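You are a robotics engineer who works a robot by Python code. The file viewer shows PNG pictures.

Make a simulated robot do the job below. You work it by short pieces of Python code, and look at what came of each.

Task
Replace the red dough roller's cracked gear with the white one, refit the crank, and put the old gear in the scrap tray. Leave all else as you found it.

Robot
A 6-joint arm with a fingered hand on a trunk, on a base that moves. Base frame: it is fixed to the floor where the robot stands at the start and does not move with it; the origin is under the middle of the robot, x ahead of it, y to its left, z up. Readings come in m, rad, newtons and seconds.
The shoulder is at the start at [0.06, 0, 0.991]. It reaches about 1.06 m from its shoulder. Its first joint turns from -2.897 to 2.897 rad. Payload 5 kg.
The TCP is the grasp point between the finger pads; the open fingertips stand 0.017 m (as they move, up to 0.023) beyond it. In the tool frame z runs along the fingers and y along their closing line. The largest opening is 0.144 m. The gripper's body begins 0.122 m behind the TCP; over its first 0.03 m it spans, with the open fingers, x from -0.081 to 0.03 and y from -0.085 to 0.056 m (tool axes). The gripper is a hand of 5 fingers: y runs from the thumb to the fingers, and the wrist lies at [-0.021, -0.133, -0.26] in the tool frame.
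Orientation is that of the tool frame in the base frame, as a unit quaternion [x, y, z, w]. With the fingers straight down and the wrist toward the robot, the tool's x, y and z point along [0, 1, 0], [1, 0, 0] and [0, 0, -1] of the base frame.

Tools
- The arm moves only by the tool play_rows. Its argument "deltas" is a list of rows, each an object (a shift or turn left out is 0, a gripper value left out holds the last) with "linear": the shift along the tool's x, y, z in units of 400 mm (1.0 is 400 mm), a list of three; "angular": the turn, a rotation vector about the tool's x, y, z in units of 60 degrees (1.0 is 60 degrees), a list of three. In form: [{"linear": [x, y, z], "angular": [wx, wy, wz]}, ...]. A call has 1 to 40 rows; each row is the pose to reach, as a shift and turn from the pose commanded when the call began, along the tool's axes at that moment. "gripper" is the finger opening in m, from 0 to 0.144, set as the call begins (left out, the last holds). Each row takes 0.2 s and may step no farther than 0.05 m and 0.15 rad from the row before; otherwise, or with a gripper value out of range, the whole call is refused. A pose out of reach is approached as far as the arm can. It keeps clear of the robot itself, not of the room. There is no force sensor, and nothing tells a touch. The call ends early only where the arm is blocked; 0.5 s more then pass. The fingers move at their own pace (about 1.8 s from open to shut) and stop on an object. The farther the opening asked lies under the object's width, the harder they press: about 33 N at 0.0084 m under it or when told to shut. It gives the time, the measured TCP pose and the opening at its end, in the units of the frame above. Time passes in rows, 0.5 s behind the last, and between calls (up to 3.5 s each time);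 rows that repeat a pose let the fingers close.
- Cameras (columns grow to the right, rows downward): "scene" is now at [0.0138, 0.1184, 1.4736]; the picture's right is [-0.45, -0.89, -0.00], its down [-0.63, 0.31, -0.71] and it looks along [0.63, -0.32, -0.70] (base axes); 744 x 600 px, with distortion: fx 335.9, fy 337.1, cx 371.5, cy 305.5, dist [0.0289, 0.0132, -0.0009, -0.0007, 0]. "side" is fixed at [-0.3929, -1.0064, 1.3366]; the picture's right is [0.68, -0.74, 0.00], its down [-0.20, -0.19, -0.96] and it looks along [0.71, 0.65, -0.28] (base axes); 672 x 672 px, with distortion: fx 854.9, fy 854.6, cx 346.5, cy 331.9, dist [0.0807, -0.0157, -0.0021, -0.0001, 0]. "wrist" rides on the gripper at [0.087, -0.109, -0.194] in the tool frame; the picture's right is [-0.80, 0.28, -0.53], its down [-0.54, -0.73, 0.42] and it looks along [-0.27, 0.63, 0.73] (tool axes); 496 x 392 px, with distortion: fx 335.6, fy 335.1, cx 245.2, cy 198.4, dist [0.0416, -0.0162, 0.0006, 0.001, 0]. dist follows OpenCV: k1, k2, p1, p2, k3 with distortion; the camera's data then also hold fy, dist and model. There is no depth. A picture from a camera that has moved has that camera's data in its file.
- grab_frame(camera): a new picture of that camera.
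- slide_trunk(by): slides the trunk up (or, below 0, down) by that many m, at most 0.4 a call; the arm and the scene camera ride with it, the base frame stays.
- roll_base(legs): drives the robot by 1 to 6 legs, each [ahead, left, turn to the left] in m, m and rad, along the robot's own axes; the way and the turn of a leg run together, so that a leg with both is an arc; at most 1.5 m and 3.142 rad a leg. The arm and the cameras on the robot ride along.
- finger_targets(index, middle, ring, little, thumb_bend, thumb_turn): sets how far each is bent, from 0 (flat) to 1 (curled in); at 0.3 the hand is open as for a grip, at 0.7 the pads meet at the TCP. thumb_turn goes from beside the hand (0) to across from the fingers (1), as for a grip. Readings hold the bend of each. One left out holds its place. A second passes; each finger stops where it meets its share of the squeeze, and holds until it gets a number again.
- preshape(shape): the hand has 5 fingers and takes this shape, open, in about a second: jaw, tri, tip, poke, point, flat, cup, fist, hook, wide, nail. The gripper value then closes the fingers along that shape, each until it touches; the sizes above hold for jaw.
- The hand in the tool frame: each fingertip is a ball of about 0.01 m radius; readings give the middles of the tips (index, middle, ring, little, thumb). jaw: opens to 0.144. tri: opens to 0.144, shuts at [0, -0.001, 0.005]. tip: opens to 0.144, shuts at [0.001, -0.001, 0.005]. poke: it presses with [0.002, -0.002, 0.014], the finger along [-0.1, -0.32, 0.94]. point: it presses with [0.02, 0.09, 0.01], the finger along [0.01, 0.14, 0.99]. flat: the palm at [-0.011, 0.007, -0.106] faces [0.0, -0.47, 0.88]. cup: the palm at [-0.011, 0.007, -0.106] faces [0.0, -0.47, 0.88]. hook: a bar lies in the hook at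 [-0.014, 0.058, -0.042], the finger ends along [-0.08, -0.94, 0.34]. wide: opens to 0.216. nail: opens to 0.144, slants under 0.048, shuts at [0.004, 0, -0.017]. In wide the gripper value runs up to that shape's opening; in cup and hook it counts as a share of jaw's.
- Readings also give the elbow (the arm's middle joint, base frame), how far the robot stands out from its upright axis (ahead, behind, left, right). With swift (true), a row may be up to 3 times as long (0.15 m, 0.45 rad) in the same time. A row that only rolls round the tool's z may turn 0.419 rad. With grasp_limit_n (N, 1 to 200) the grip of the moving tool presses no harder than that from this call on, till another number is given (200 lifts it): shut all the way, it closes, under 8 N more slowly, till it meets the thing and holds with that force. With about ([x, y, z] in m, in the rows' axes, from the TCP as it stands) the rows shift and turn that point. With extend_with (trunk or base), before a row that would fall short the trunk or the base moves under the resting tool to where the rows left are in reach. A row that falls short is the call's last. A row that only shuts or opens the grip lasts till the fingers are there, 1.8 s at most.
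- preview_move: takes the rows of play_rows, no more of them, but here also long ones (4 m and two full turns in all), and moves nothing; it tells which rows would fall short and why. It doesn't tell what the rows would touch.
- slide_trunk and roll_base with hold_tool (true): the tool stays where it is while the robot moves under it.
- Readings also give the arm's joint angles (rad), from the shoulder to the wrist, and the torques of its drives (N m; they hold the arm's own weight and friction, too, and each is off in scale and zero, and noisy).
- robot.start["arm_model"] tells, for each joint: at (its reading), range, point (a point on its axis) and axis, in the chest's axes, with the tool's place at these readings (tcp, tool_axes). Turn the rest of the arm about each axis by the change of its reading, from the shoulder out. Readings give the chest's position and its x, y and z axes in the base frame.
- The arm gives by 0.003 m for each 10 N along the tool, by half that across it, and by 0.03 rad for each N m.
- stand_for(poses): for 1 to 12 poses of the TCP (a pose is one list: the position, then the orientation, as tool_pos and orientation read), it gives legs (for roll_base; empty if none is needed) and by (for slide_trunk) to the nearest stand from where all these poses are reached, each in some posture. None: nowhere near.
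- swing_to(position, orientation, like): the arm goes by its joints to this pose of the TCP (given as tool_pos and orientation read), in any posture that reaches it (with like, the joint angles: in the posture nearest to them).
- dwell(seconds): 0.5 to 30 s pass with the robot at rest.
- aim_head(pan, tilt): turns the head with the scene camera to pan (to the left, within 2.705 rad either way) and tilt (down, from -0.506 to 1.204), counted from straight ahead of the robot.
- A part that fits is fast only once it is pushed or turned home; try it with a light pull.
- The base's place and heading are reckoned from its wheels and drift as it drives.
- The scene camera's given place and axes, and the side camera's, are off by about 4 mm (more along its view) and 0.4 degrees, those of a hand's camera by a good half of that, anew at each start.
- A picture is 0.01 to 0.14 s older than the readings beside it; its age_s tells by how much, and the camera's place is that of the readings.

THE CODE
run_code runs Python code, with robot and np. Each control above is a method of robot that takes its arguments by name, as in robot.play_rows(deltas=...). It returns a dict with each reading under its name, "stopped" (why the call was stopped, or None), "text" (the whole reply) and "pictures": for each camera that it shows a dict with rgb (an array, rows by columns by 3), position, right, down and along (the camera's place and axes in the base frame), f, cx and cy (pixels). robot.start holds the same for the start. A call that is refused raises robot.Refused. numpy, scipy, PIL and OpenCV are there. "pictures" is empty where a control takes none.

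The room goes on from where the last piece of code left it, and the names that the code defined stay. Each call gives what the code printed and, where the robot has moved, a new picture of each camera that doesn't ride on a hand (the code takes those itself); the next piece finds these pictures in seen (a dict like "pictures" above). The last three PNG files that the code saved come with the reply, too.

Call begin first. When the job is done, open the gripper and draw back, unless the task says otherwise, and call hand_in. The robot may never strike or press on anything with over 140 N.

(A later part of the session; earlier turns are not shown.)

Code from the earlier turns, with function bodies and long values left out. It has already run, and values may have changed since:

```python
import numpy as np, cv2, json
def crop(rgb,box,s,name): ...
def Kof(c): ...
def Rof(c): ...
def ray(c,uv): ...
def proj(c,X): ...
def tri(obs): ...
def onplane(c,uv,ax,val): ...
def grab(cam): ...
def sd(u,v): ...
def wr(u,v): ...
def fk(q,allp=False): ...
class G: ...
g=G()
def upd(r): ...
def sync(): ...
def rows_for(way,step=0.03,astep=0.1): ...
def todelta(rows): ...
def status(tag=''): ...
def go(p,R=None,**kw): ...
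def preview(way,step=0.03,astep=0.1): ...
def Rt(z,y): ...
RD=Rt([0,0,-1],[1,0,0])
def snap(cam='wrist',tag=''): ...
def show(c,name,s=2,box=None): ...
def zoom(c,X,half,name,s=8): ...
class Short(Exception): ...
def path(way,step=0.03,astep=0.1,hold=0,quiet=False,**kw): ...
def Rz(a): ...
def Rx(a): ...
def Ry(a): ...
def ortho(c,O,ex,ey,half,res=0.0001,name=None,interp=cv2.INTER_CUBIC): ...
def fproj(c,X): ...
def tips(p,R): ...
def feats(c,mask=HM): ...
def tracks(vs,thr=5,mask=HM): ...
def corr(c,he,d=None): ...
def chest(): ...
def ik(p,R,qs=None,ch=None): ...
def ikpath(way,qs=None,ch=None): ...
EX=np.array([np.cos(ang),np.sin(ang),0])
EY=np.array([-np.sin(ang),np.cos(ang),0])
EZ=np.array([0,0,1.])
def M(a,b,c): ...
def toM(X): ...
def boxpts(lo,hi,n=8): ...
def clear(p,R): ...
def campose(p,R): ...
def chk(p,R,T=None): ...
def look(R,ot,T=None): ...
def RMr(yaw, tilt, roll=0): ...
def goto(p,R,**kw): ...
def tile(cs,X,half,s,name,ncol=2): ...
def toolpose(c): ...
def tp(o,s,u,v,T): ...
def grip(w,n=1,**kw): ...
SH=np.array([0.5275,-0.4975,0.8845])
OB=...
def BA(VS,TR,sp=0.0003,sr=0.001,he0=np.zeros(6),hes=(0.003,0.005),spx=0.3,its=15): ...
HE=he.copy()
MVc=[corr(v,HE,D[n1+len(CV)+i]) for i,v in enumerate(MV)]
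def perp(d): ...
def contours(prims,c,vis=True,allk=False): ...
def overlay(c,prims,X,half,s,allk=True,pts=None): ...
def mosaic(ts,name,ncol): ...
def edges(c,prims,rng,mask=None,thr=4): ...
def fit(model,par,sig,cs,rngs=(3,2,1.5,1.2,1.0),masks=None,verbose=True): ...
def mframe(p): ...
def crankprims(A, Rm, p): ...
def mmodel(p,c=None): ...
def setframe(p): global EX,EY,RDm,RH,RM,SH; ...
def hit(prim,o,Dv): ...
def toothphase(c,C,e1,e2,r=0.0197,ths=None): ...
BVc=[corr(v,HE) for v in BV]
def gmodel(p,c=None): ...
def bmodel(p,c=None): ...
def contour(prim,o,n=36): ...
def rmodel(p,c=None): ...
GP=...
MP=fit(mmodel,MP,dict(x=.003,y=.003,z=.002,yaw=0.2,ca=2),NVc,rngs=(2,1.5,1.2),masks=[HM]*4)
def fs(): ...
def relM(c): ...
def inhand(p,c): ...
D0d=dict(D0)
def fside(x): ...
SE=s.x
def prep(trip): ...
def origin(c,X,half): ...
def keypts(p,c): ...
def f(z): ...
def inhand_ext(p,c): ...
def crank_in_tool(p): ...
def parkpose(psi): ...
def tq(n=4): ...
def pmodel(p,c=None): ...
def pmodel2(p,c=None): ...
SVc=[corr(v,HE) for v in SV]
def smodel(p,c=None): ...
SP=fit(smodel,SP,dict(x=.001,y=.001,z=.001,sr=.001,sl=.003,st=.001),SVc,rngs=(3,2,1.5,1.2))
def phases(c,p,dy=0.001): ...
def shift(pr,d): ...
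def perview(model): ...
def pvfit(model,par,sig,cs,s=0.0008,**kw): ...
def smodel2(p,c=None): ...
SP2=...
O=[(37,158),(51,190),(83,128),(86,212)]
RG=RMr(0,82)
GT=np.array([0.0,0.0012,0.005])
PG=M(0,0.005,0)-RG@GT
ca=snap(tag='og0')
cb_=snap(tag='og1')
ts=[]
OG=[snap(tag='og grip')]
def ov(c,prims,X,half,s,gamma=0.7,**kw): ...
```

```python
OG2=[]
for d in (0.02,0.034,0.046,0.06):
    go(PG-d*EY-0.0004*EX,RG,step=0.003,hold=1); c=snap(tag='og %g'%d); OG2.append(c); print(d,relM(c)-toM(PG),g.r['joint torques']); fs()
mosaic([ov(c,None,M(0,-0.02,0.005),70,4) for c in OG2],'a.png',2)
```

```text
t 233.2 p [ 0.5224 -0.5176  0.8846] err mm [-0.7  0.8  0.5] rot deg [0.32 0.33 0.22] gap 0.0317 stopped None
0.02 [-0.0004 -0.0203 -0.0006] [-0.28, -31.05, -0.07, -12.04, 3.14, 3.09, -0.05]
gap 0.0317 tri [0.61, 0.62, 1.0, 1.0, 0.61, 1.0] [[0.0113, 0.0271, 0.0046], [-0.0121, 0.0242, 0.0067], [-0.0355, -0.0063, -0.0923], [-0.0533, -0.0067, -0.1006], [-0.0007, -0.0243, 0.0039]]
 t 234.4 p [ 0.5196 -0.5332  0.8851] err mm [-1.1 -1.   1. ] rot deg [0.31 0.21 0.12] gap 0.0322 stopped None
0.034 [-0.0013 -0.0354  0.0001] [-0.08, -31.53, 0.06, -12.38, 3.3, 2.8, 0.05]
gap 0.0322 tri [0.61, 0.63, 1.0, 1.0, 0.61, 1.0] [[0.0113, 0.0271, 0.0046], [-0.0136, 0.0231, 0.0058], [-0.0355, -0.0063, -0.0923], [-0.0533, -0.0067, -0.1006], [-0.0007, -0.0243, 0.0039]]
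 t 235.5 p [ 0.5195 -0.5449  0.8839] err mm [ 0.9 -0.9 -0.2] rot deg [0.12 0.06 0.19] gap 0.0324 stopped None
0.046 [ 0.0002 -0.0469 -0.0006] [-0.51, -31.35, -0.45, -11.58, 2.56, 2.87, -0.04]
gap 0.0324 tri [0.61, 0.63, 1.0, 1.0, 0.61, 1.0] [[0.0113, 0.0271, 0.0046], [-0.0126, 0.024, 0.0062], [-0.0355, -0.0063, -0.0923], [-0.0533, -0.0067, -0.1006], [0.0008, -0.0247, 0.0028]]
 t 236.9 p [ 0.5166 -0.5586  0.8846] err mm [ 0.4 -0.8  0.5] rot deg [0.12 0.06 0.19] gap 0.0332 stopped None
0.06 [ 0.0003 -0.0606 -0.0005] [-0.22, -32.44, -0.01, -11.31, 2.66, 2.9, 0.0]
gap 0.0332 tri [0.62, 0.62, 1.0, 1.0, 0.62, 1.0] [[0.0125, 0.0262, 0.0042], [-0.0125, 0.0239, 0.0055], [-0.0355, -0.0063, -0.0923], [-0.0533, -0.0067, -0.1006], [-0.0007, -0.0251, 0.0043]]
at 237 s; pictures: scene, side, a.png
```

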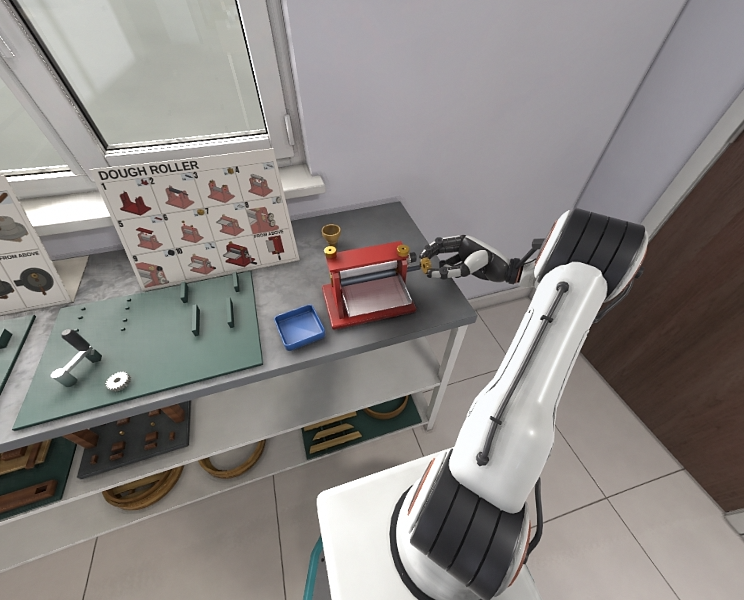

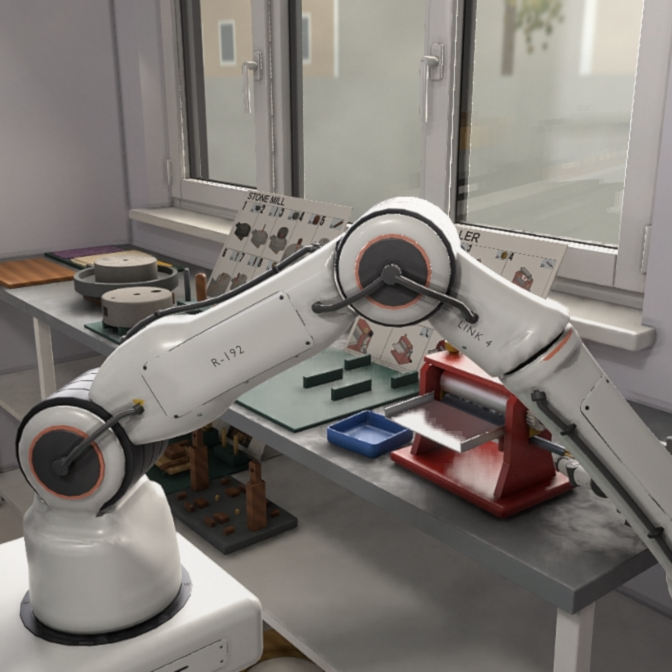

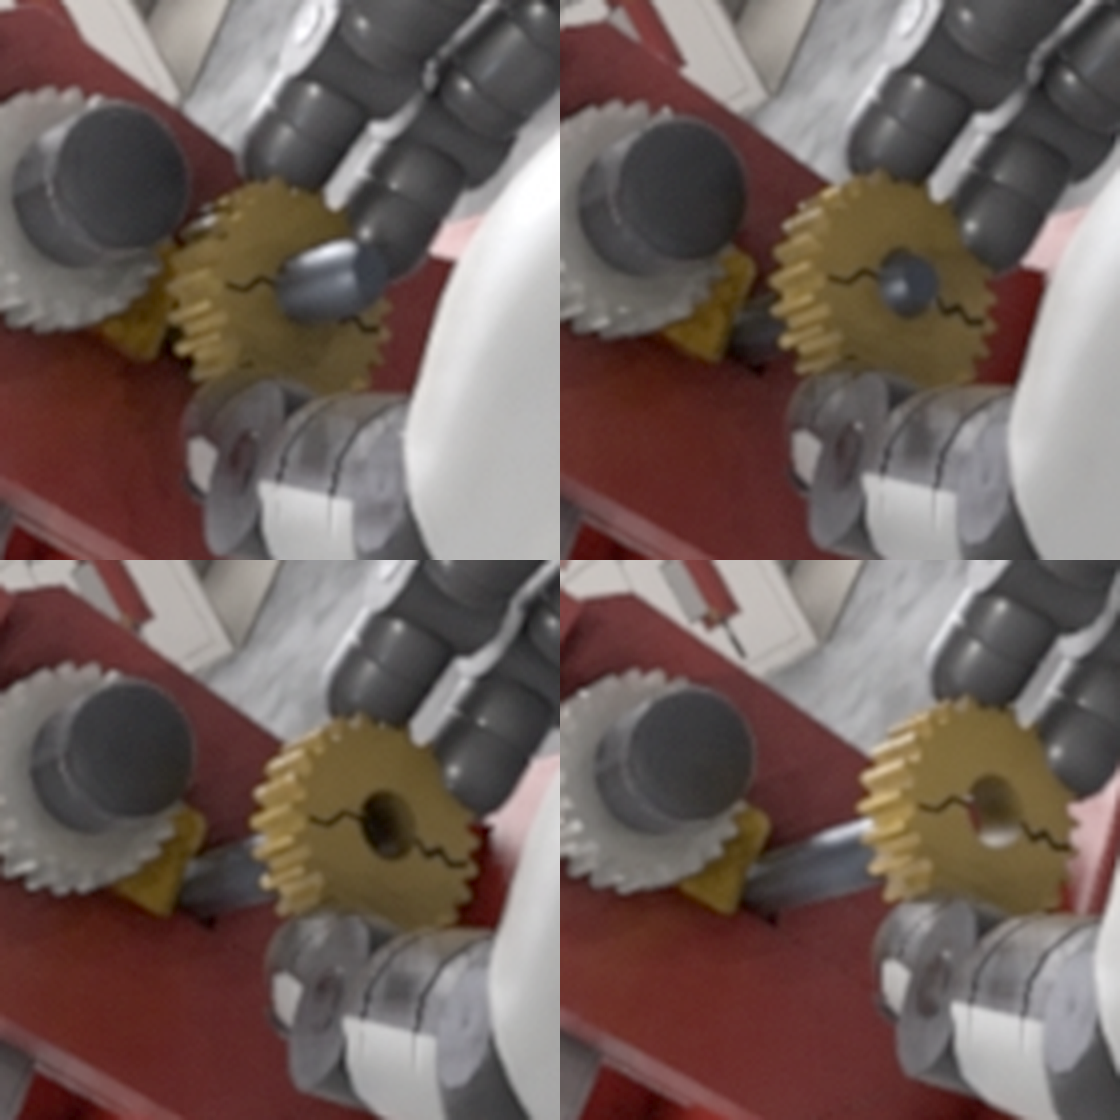

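```python
upd(robot.dwell(seconds=1.5)); c=snap(); fs()
cs=[OG2[1],OG2[2],OG2[3],c]
mosaic([ov(k,None,toolpose(k)[0],50,5) for k in cs],'a.png',4)
# scrap tray from the earlier survey
for uv in [(50,269),(128,287),(103,371),(13,354)]:
    print(onplane(BVc[0],uv,2,0.826))
Sd=corr(D0d,SE)
for a,b in [((50,269),(368,410)),((13,354),(327,429)),((103,371),(372,447))]:
    print(tri([(BVc[0],a),(Sd,b)]))
```

```text
gap 0.033 tri [0.62, 0.62, 1.0, 1.0, 0.62, 1.0] [[0.0125, 0.0262, 0.0042], [-0.0125, 0.0239, 0.0055], [-0.0355, -0.0063, -0.0923], [-0.0533, -0.0067, -0.1006], [0.0003, -0.0253, 0.0043]]
[ 0.5732 -0.1537  0.826 ]
[ 0.5804 -0.2497  0.826 ]
[ 0.4798 -0.2554  0.826 ]
[ 0.4783 -0.1598  0.826 ]
(array([ 0.5765, -0.1558,  0.8226]), [[2.7, -1.2], [-1.9, 0.4]])
(array([ 0.4795, -0.1605,  0.822 ]), [[1.2, -0.7], [-0.7, 0.1]])
(array([ 0.4792, -0.2553,  0.8209]), [[-1.3, 0.8], [1.0, -0.2]])
at 238 s; pictures: scene, side, a.png
```

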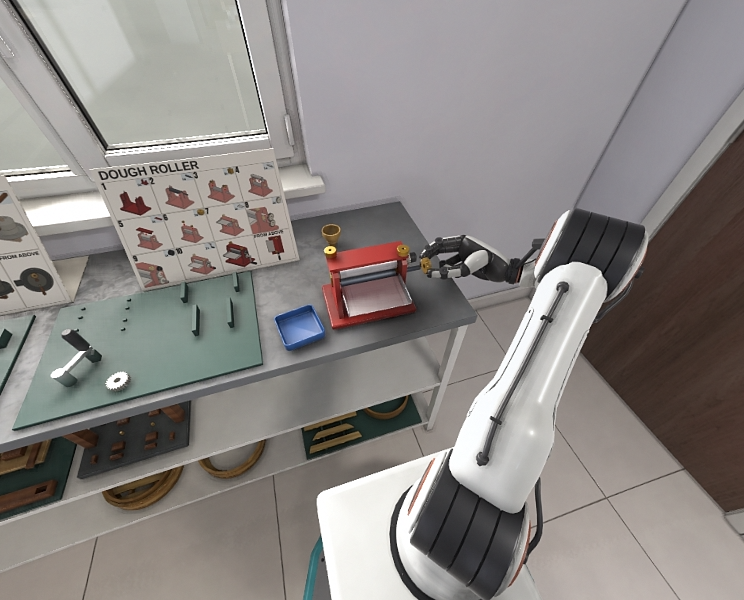

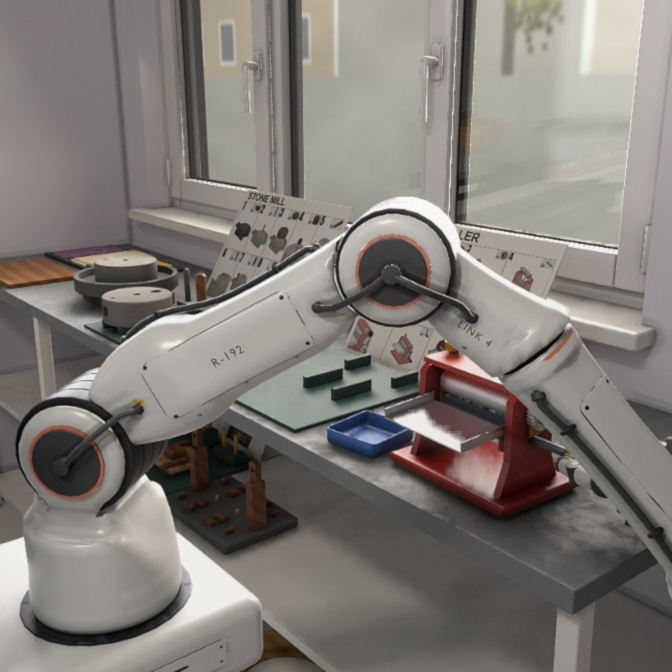

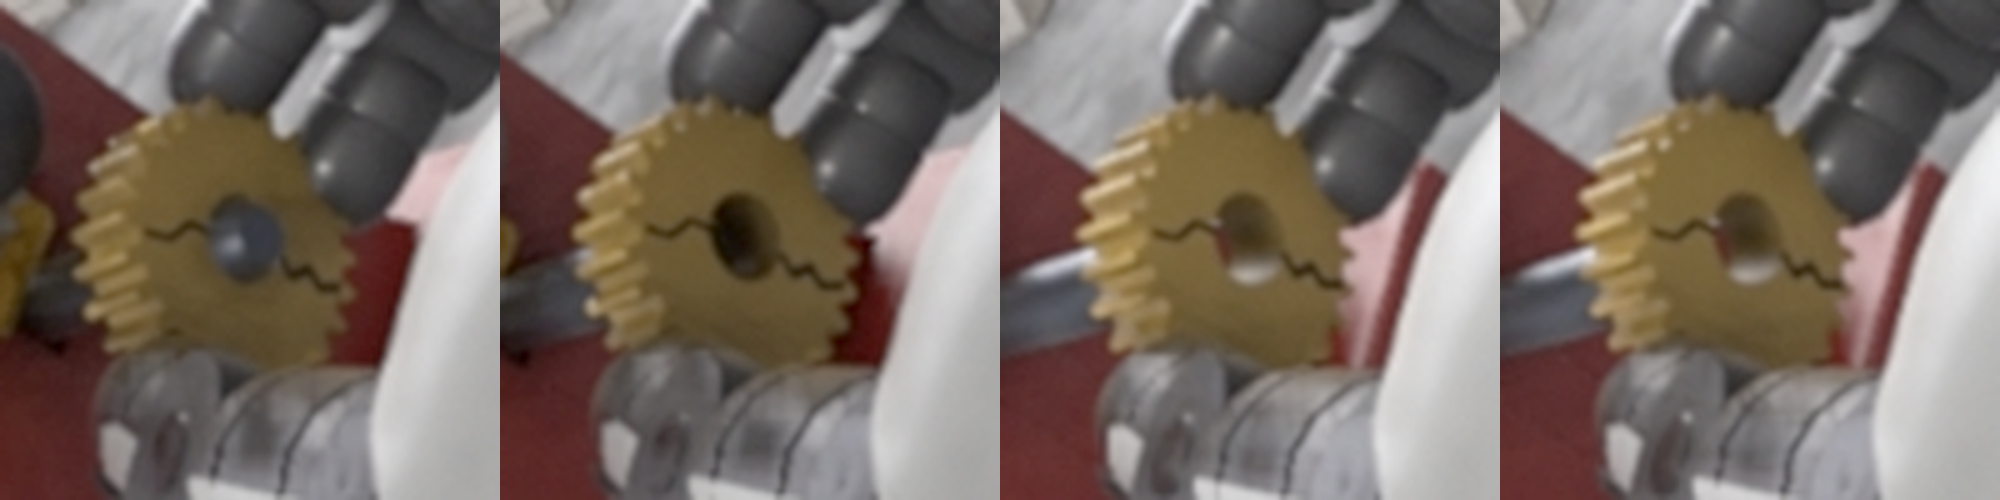

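```python
TRAY=np.array([0.528,-0.205,0.803])
RTy=Rz(28)@RMr(0,-8)
PT_=TRAY+[0,0.002,0.016]
way=[(M(-0.005,-0.085,0.04),RG),(M(-0.02,-0.10,0.17),RMr(0,55)),([0.51,-0.48,1.10],RMr(10,10)),([0.54,-0.24,1.10],RTy),([0.535,-0.20,1.0],RTy),(PT_+[0,0,0.04],RTy)]
ikpath(way+[(PT_,RTy)])
OB['mach']=([-0.11,0.0,-0.09],[0.08,0.22,-0.06]);OB['top']=([-0.04,0.0,-0.09],[0.04,0.2,0.09]);OB['feed']=([-0.125,0.02,-0.0],[0.0,0.18,0.03])
print(clear(PT_,RTy))
path(way[:5],step=0.025,astep=0.07); go(*way[5],step=0.015,hold=1); fs(); print(g.r['joint torques'])
c=snap(); cs_=snap('side'); 
mosaic([ov(c,None,g.p,120,3,gamma=1),overlay(corr(cs_,SE),None,g.p+[0,0,0.03],120,3)],'a.png',2)
```

```text
[ 0.509 -0.582  0.923] q [ 0.89  0.85  0.    1.48  0.66  2.03 -1.54] e 0.0000  min|q6| 2.03 elbow [ 0.17 -0.54  1.19] wrist [ 0.33 -0.82  0.94]
[ 0.491 -0.594  1.053] q [ 0.89  0.46  0.    1.46  0.51  1.83 -1.35] e 0.0000  min|q6| 1.83 elbow [ 0.12 -0.45  1.29] wrist [ 0.32 -0.79  1.19]
[ 0.51 -0.48  1.1 ] q [ 0.49 -0.03  0.    1.68  0.2   1.29 -1.1 ] e 0.0000  min|q6| 1.29 elbow [ 0.05 -0.3   1.34] wrist [ 0.38 -0.55  1.35]
[ 0.54 -0.24  1.1 ] q [-0.19 -0.18  0.    1.81 -0.2   1.   -0.61] e 0.0000  min|q6| 1.00 elbow [-0.   -0.29  1.34] wrist [ 0.41 -0.27  1.36]
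[ 0.535 -0.2    1.   ] q [-0.3  -0.16  0.    2.03 -0.2   0.71 -0.38] e 0.0000  min|q6| 0.71 elbow [ 0.   -0.29  1.35] wrist [ 0.4  -0.23  1.26]
[ 0.528 -0.203  0.859] q [-0.29 -0.02  0.    2.26 -0.1   0.28 -0.26] e 0.0000  min|q6| 0.28 elbow [ 0.05 -0.28  1.34] wrist [ 0.4  -0.23  1.12]
[ 0.528 -0.203  0.819] q [-0.29  0.06  0.    2.29 -0.09  0.15 -0.2 ] e 0.0000  min|q6| 0.15 elbow [ 0.08 -0.28  1.34] wrist [ 0.4  -0.23  1.08]
{'bench': 0.0, 'mach': 0.0, 'hub': 0.188, 'handle': 0.193, 'board': 0.121, 'wall': 0.301, 'funnel': 0.179, 'top': 0.007, 'feed': 0.003}
 t 246.8 p [ 0.5351 -0.1987  1.0023] err mm [0.1 1.3 2.3] rot deg [ 0.33 -0.32 -0.03] gap 0.0342 stopped None
 t 249.3 p [ 0.5277 -0.2038  0.8586] err mm [-0.3 -0.8 -0.4] rot deg [ 0.37 -0.06  0.11] gap 0.0344 stopped None
gap 0.0344 tri [0.62, 0.63, 1.0, 1.0, 0.61, 1.0] [[0.0122, 0.0262, 0.0034], [-0.012, 0.023, 0.005], [-0.0355, -0.0063, -0.0923], [-0.0533, -0.0067, -0.1006], [-0.0005, -0.0248, 0.0035]]
[-0.55, -18.5, -0.13, -15.66, 0.41, -2.24, 0.25]
at 249 s; pictures: scene, side, a.png
```

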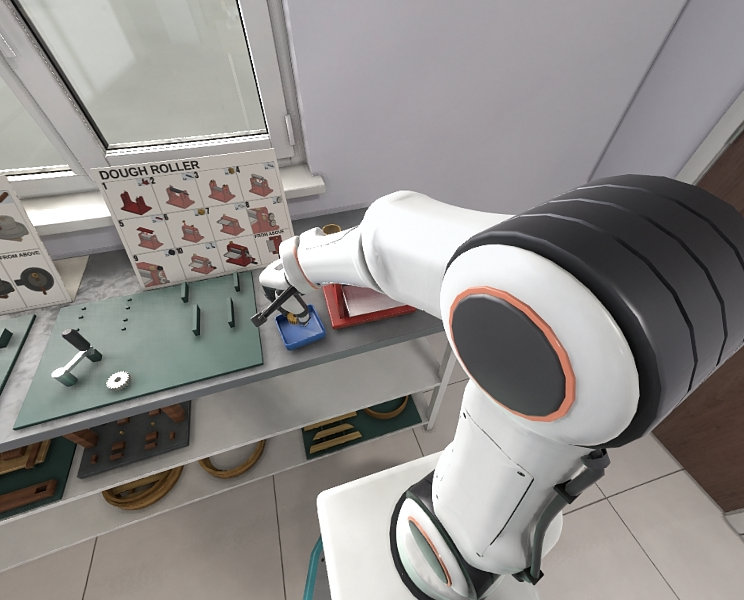

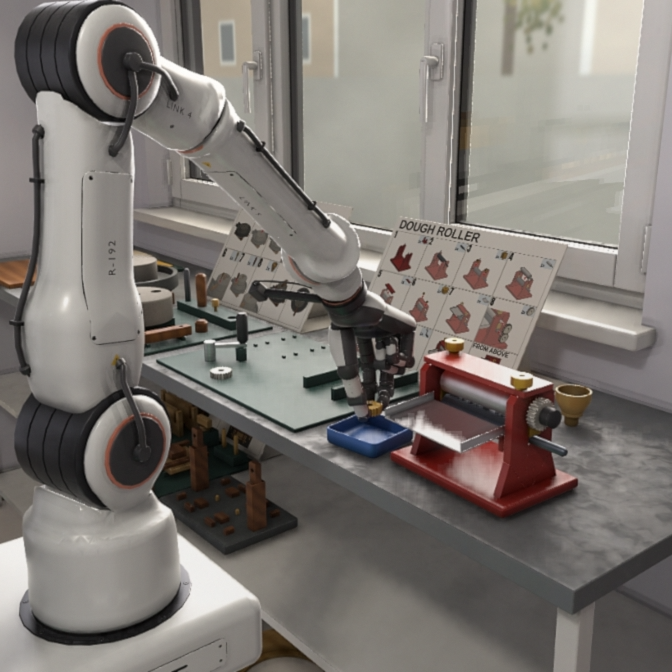

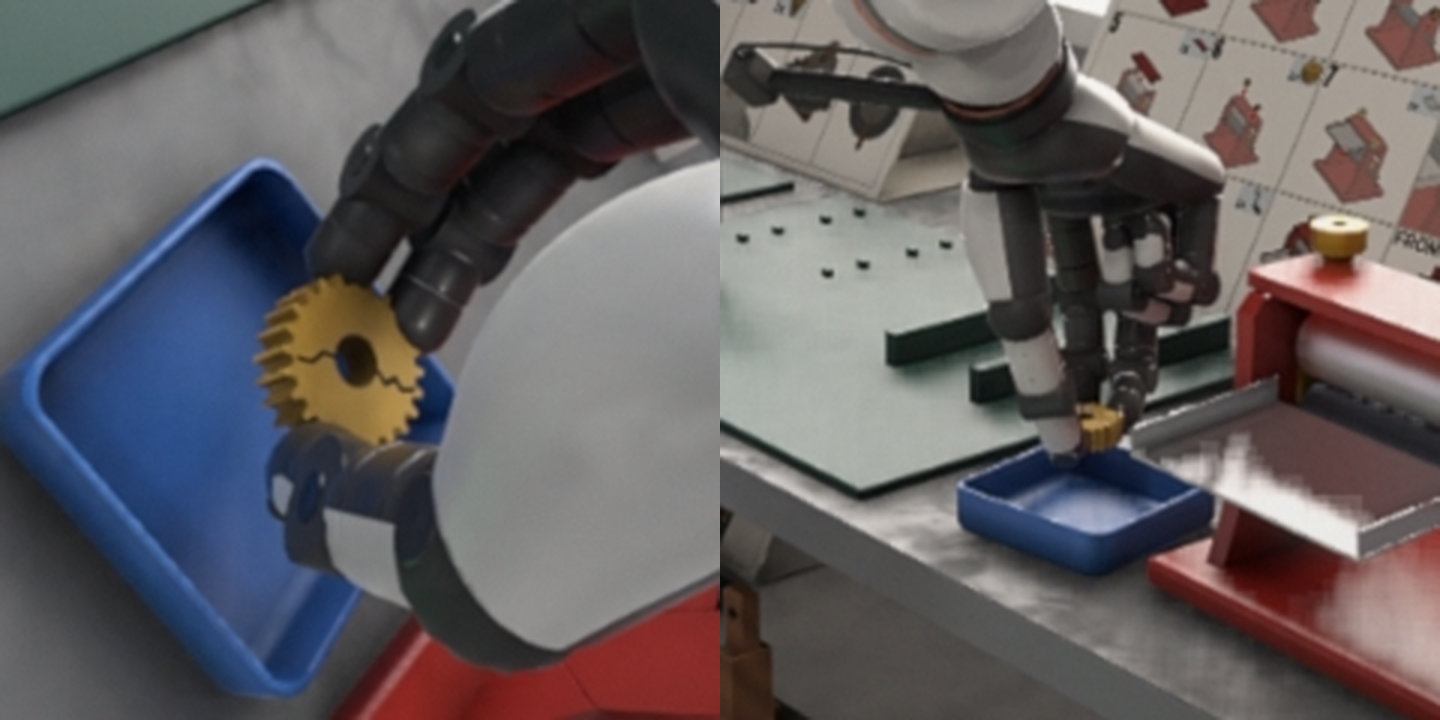

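```python
for dz in (0.02,0.008,0.004,0.002,0.0,-0.002):
    go(PT_+[0,0,dz],RTy,step=0.006,hold=1,quiet=True); print(dz,np.round((g.p-g.pc)*1000,1),g.r['joint torques'],g.r['finger_gap'])
    if g.r['joint torques'][3]>-14.6: break
c=snap(); cs_=snap('side'); fs()
mosaic([ov(c,None,g.p,120,3,gamma=1),overlay(corr(cs_,SE),None,g.p+[0,0,0.03],90,4)],'a.png',2)
```

```text
0.02 [-0.1  0.3  1.1] [-0.3, -19.08, -0.07, -15.58, 0.41, -2.19, 0.27] 0.0344
0.008 [-1.3 -1.8  0.7] [-0.8, -18.72, 0.16, -14.82, 0.35, -2.24, 0.23] 0.0344
0.004 [-1.  -2.8  2.3] [-0.62, -18.02, 0.18, -14.09, 0.32, -2.0, 0.27] 0.0344
gap 0.0344 tri [0.62, 0.63, 1.0, 1.0, 0.61, 1.0] [[0.0122, 0.0262, 0.0034], [-0.012, 0.023, 0.005], [-0.0355, -0.0063, -0.0923], [-0.0533, -0.0067, -0.1006], [-0.0005, -0.0248, 0.0035]]
at 252 s; pictures: scene, side, a.png
```

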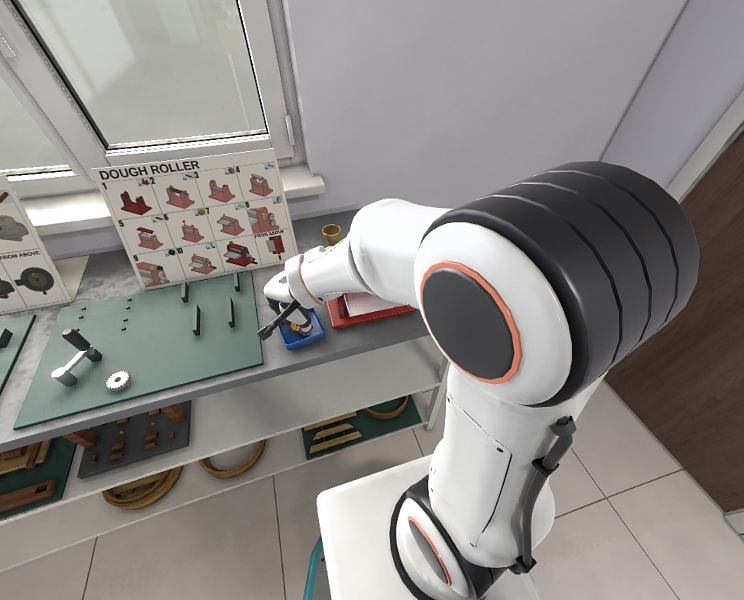

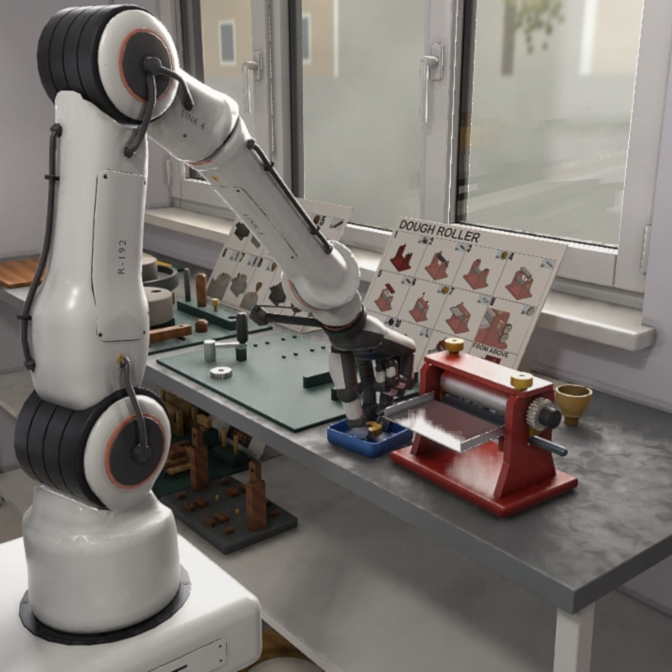

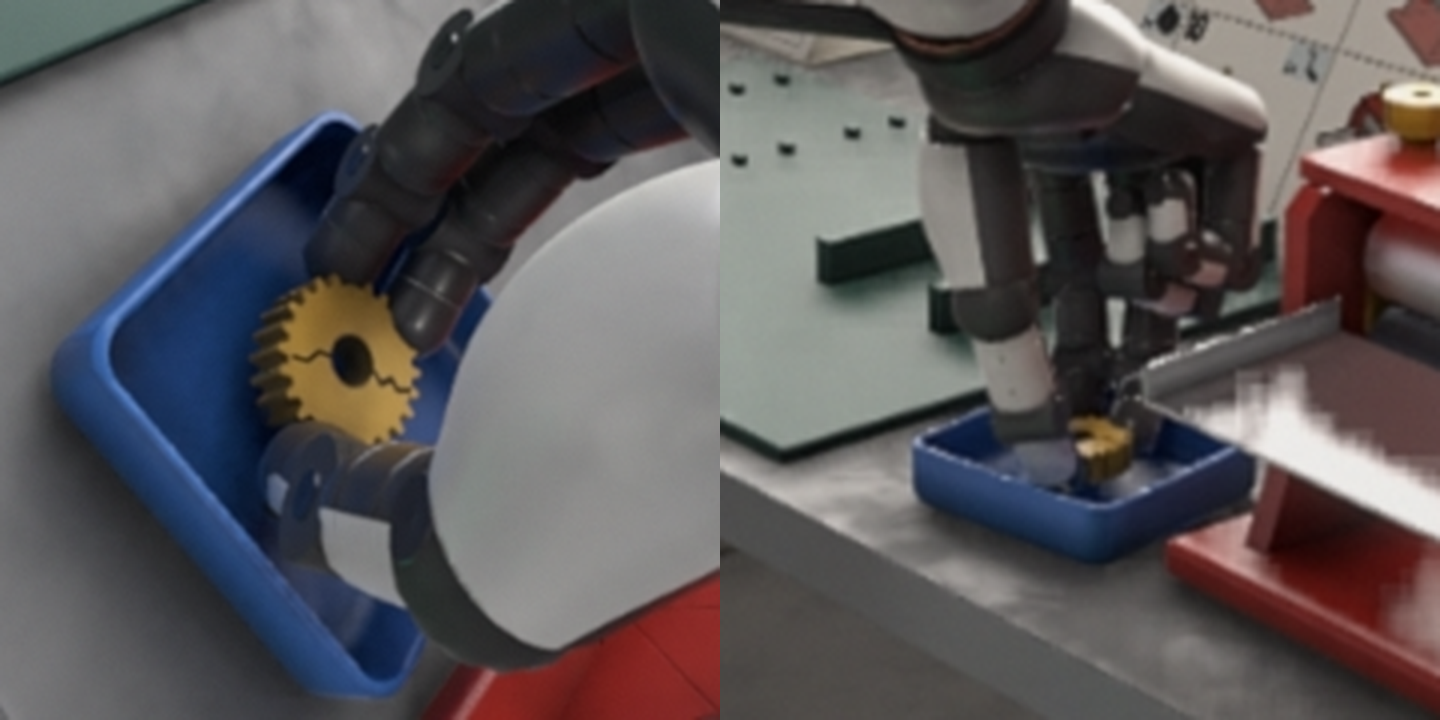

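```python
go(PT_+[0,0,0.002],RTy,step=0.002,hold=1); print(g.r['joint torques'])
grip(0.044,3); fs(); print(g.r['joint torques']); c1=snap()
go(PT_+[0,0,0.03],RTy,step=0.006); go(PT_+[0,0,0.10],RTy,step=0.02,hold=1); c2=snap(); cs_=snap('side')
mosaic([ov(c1,None,TRAY,120,2,gamma=1),ov(c2,None,TRAY,120,2,gamma=1),overlay(corr(cs_,SE),None,TRAY,60,4)],'a.png',3)
```

```text
t 252.1 p [ 0.5294 -0.2044  0.8261] err mm [ 1.4 -1.4  5.1] rot deg [ 0.15 -0.75  0.16] gap 0.0351 stopped None
[-0.8, -15.69, -0.28, -12.79, 0.37, -1.61, 0.28]
gap 0.0398 tri [0.63, 0.62, 1.0, 1.0, 0.59, 1.0] [[0.0118, 0.0253, 0.0044], [-0.0117, 0.0264, 0.004], [-0.0355, -0.0063, -0.0923], [-0.0533, -0.0067, -0.1006], [0.0011, -0.0288, 0.0033]]
[-1.27, -15.66, 0.0, -13.04, 0.09, -1.67, 0.22]
 t 255.3 p [ 0.5273 -0.2038  0.8487] err mm [-0.7 -0.8 -0.3] rot deg [ 0.31 -0.15  0.03] gap 0.0451 stopped None
 t 256.7 p [ 0.5276 -0.2034  0.92  ] err mm [-0.4 -0.4  1. ] rot deg [ 0.3  -0.15  0.12] gap 0.0457 stopped None
at 257 s; pictures: scene, side, a.png
```

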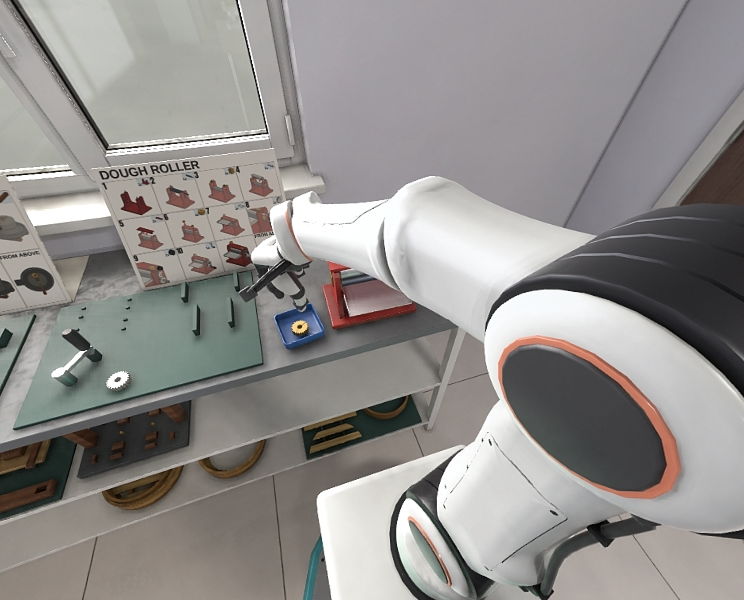

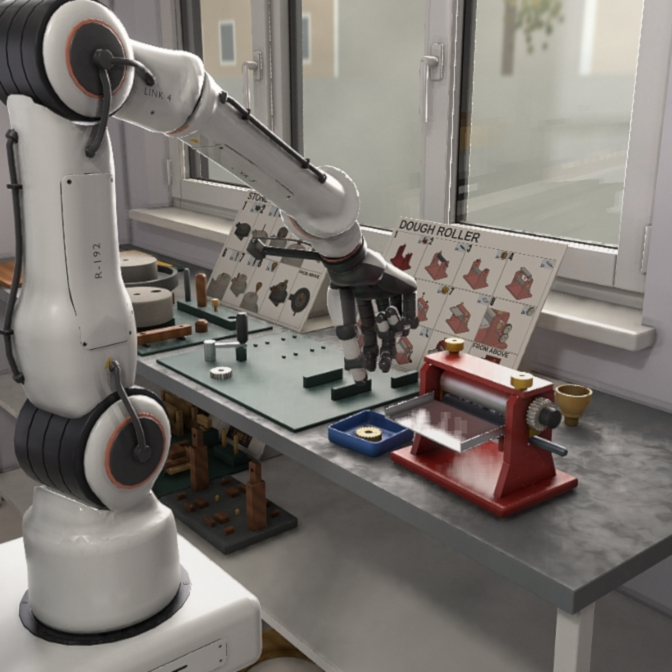

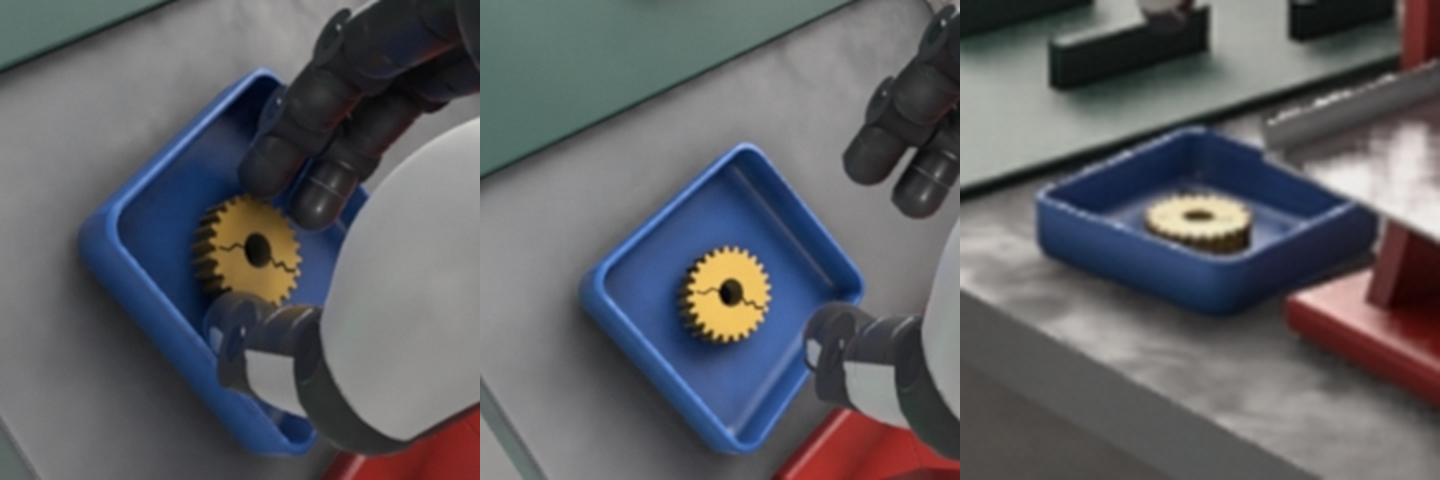

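```python
go([0.53,-0.21,1.06],RTy,step=0.025)
grip(0.036,2)
pH=np.array([0.53,-0.26,1.09]);v=pH-Sd['position'];v/=np.linalg.norm(v)
RHh=Rt([0,0,-1]+v*v[2],v)
ikpath([(pH,RHh)])
go(pH,RHh,hold=1); cw=snap(); cs_=corr(snap('side'),SE); p_,R_=toolpose(cw); fs()
ims=[]
for yy in (0.04,-0.05):
    im=ortho(cs_,p_+R_@[-0.02,yy,-0.10],-R_[:,0],-R_[:,2],0.14,0.0004)
    for xx in (-0.082,-0.07,-0.06,0): 
        u=int(349.5+(-(xx+0.02))/0.0004);cv2.line(im,(u,0),(u,699),(0,255,0) if xx==-0.082 else (255,255,0),1)
    for zz in (0.02,0.01,0,-0.05,-0.1,-0.15,-0.2):
        w_=int(349.5+(zz+0.10)/0.0004);cv2.line(im,(0,w_),(699,w_),(0,255,255),1);cv2.putText(im,str(zz),(5,w_-3),0,0.5,(255,0,0),1)
    ims.append(im)
mosaic(ims,'a.png',2)
```

```text
t 258.4 p [ 0.5306 -0.2115  1.0605] err mm [ 0.6 -1.5  0.5] rot deg [ 0.3  -0.15  0.12] gap 0.0457 stopped None
[ 0.53 -0.26  1.09] q [-0.05  0.04  0.    1.56 -0.09  1.47 -1.26] e 0.0000  min|q6| 1.05 elbow [ 0.07 -0.29  1.34] wrist [ 0.48 -0.33  1.37]
 t 261.3 p [ 0.5292 -0.2609  1.09  ] err mm [-0.8 -0.9  0. ] rot deg [ 0.43 -0.29  0.28] gap 0.0348 stopped None
gap 0.0348 tri [0.6, 0.6, 0.95, 0.96, 0.6, 1.0] [[0.0122, 0.0277, 0.0058], [-0.012, 0.0282, 0.0062], [-0.0355, -0.0097, -0.0791], [-0.0514, -0.0111, -0.0879], [-0.0002, -0.0291, 0.0045]]
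at 261 s; pictures: scene, side, a.png
```

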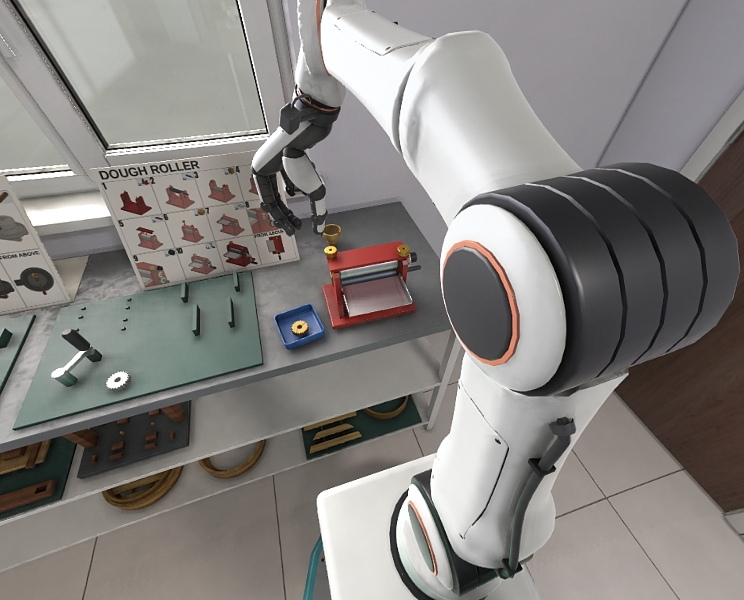

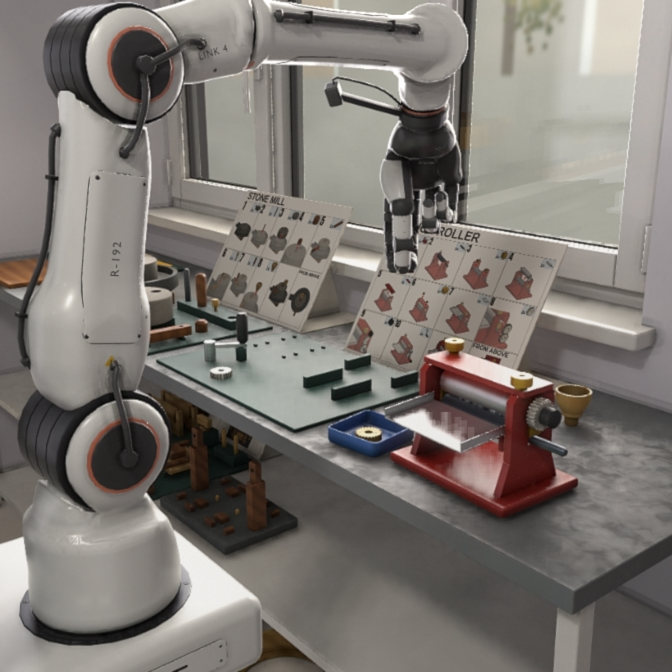

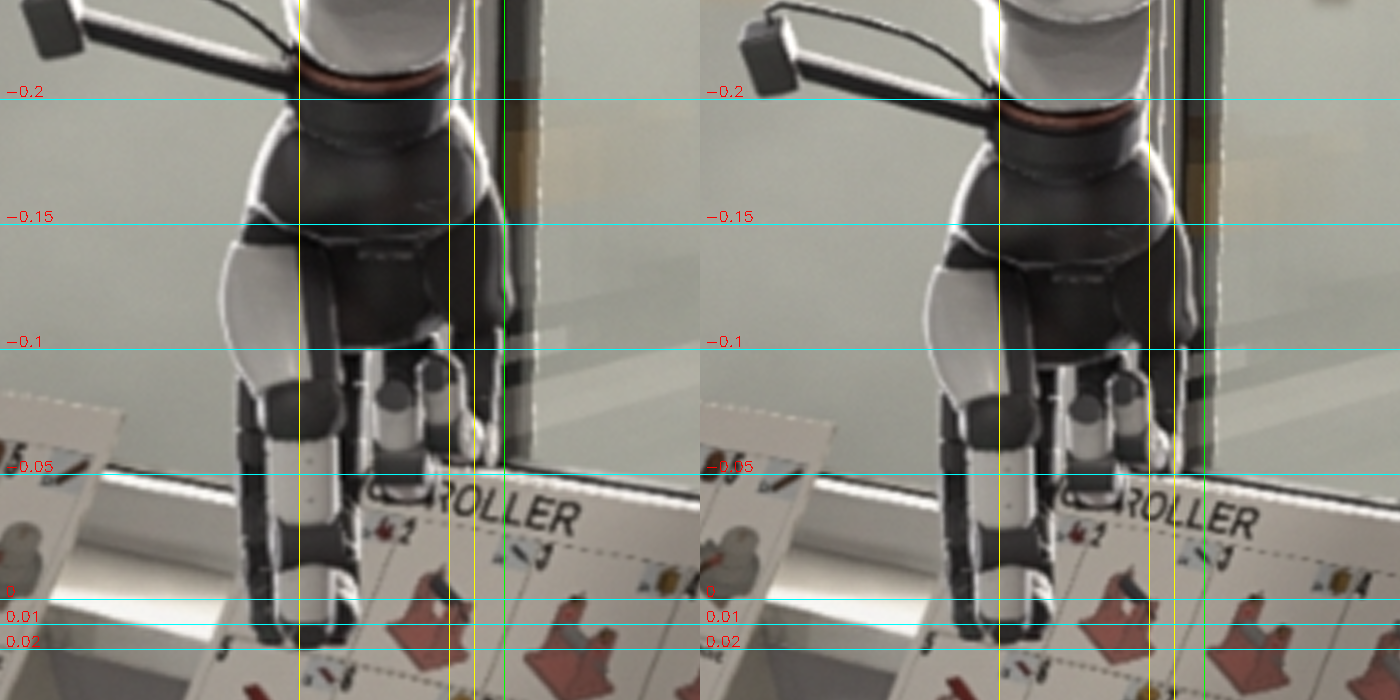

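```python
def capmodel(p,c=None):
    A,Rm=mframe(p);ex,ey,ez=Rm.T;U=A+ez*p['cd']+ex*p['cx']
    return [('cyl',U,U-ey*p['cl'],p['cr'],'abs')]
def recam(c,model,par,s=0.0012,mask=None,rngs=(3,2,1.5,1.2)):
    cc=corr(c,HE);q=fit(model,par,dict(x=s,y=s,z=s),[cc],rngs=rngs,verbose=False,masks=[mask]);d=np.array([q[k]-par[k] for k in 'xyz'])
    cc['position']=cc['position']-d;return cc,d
ims=[]
for c in (ca,OG2[2],OG2[3]):
    cc,d=recam(c,capmodel,SP);U=SH+EZ*SP['cd']
    print(np.round(d*1000,1),[np.round(toothphase(cc,U+EY*0.0005,EX,EZ,0.0195,np.radians(np.arange(a,b,15/16))),1) for a,b in ((-180,-90),(-135,-75),(0,75),(90,180))])
    im=ortho(cc,SH+EZ*0.028+EY*0.0005,EX,EZ,0.036,0.00015);im=(255*(im/255.)**0.6).astype(np.uint8)
    for k in range(24):
        a=np.radians(15*k);cv2.circle(im,(int(239.5+0.0225*np.cos(a)/0.00015),int(239.5-(0.0112+0.0225*np.sin(a))/0.00015)),2,(0,255,0),-1)
    ims.append(im)
mosaic(ims,'a.png',3)
```

```text
[ 0.9  0.5 -0.3] [array([-2.8,  4.3]), array([-3. ,  6.2]), array([-3.6,  6.1]), array([-4.3,  0.5])]
[ 1.4  0.7 -0.7] [array([-5.8,  1.9]), array([-6.8,  3. ]), array([-2.7,  8.9]), array([-7.5,  0.5])]
[ 1.2  1.8 -0.6] [array([-4.4,  2.8]), array([-3.5,  5.2]), array([-3.5,  7.2]), array([3.7, 3.2])]
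at 261 s; pictures: a.png
```

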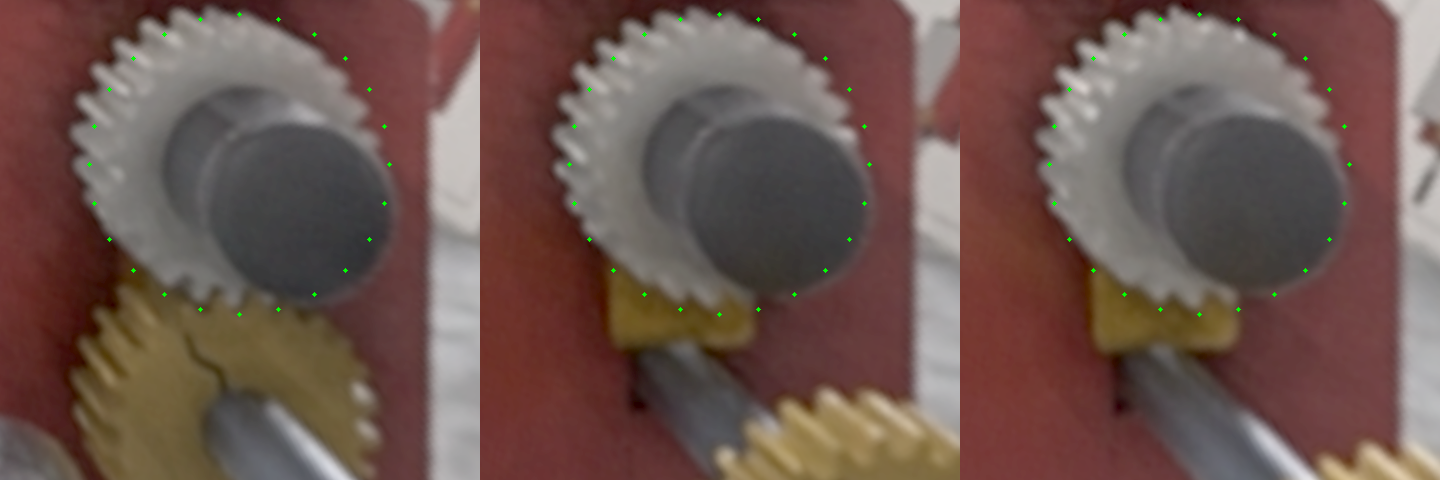

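```python
RW=Rz(-24.9)@Rx(-3)@RD
WC=np.array([GP['x'],GP['y'],0.8077+0.012])   # top face centre
PW=WC-RW@np.array([0,0.0012,0.006])
way=[([0.55,-0.05,1.04],Rz(0)@RD),(PW+[0,0,0.14],RW),(PW+[0,0,0.03],RW)]
ikpath(way+[(PW,RW)])
grip(0.064,1)
path(way[:2],step=0.03); go(*way[2],step=0.015,hold=1); fs(); print(g.r['joint torques'])
c=snap(tag='wg pre'); cc=corr(c,HE)
q=fit(gmodel,{**GP,'z':WC[2]},dict(x=.002,y=.002,ph=2),[cc],rngs=(2,1.5,1.2,1))
p_,R_=toolpose(c); print('gear top in tool',R_.T@(np.array([q['x'],q['y'],q['z']])-p_),'target',RW.T@(WC-g.pc))
mosaic([ov(c,gmodel(q),WC,120,3,gamma=1),overlay(corr(snap('side'),SE),None,WC+[0.02,0,0.04],60,6)],'a.png',2)
```

```text
[ 0.55 -0.05  1.04] q [-0.64 -0.    0.    1.78 -0.65  0.96  0.43] e 0.0000  min|q6| 0.95 elbow [ 0.06 -0.26  1.34] wrist [ 0.42 -0.07  1.3 ]
[0.553 0.184 0.966] q [-1.05  0.65  0.    1.07 -1.14  1.62  0.96] e 0.0000  min|q6| 1.05 elbow [ 0.17 -0.09  1.25] wrist [0.43 0.23 1.23]
[0.553 0.184 0.856] q [-1.05  0.71  0.    1.24 -1.1   1.39  1.2 ] e 0.0000  min|q6| 1.39 elbow [ 0.18 -0.08  1.23] wrist [0.43 0.23 1.12]
[0.553 0.184 0.826] q [-1.05  0.74  0.    1.26 -1.09  1.33  1.26] e 0.0000  min|q6| 1.33 elbow [ 0.19 -0.07  1.22] wrist [0.43 0.23 1.09]
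 t 266.1 p [0.5514 0.184  0.9655] err mm [-1.9  0.4 -0.2] rot deg [ 0.11  0.06 -0.01] gap 0.0609 stopped None
 t 268.1 p [0.5534 0.1838 0.8569] err mm [0.1 0.2 1.2] rot deg [0.2  0.12 0.05] gap 0.0609 stopped None
gap 0.0609 tri [0.52, 0.52, 0.95, 0.96, 0.54, 1.0] [[0.0116, 0.0422, 0.007], [-0.0122, 0.0417, 0.0061], [-0.0355, -0.0097, -0.0791], [-0.0514, -0.0111, -0.0879], [0.0005, -0.0431, 0.0037]]
[-0.85, -34.54, 0.09, -15.28, -1.96, -0.89, 0.21]
{'x': (np.float64(0.5537), 0.0), 'y': (np.float64(0.1839), 0.0), 'ph': (np.float64(-3.1644), 0.1465)} n [177] med px 0.13
gear top in tool [0.0011 0.0023 0.0374] target [0.0016 0.0012 0.036 ]
at 268 s; pictures: scene, side, a.png
```

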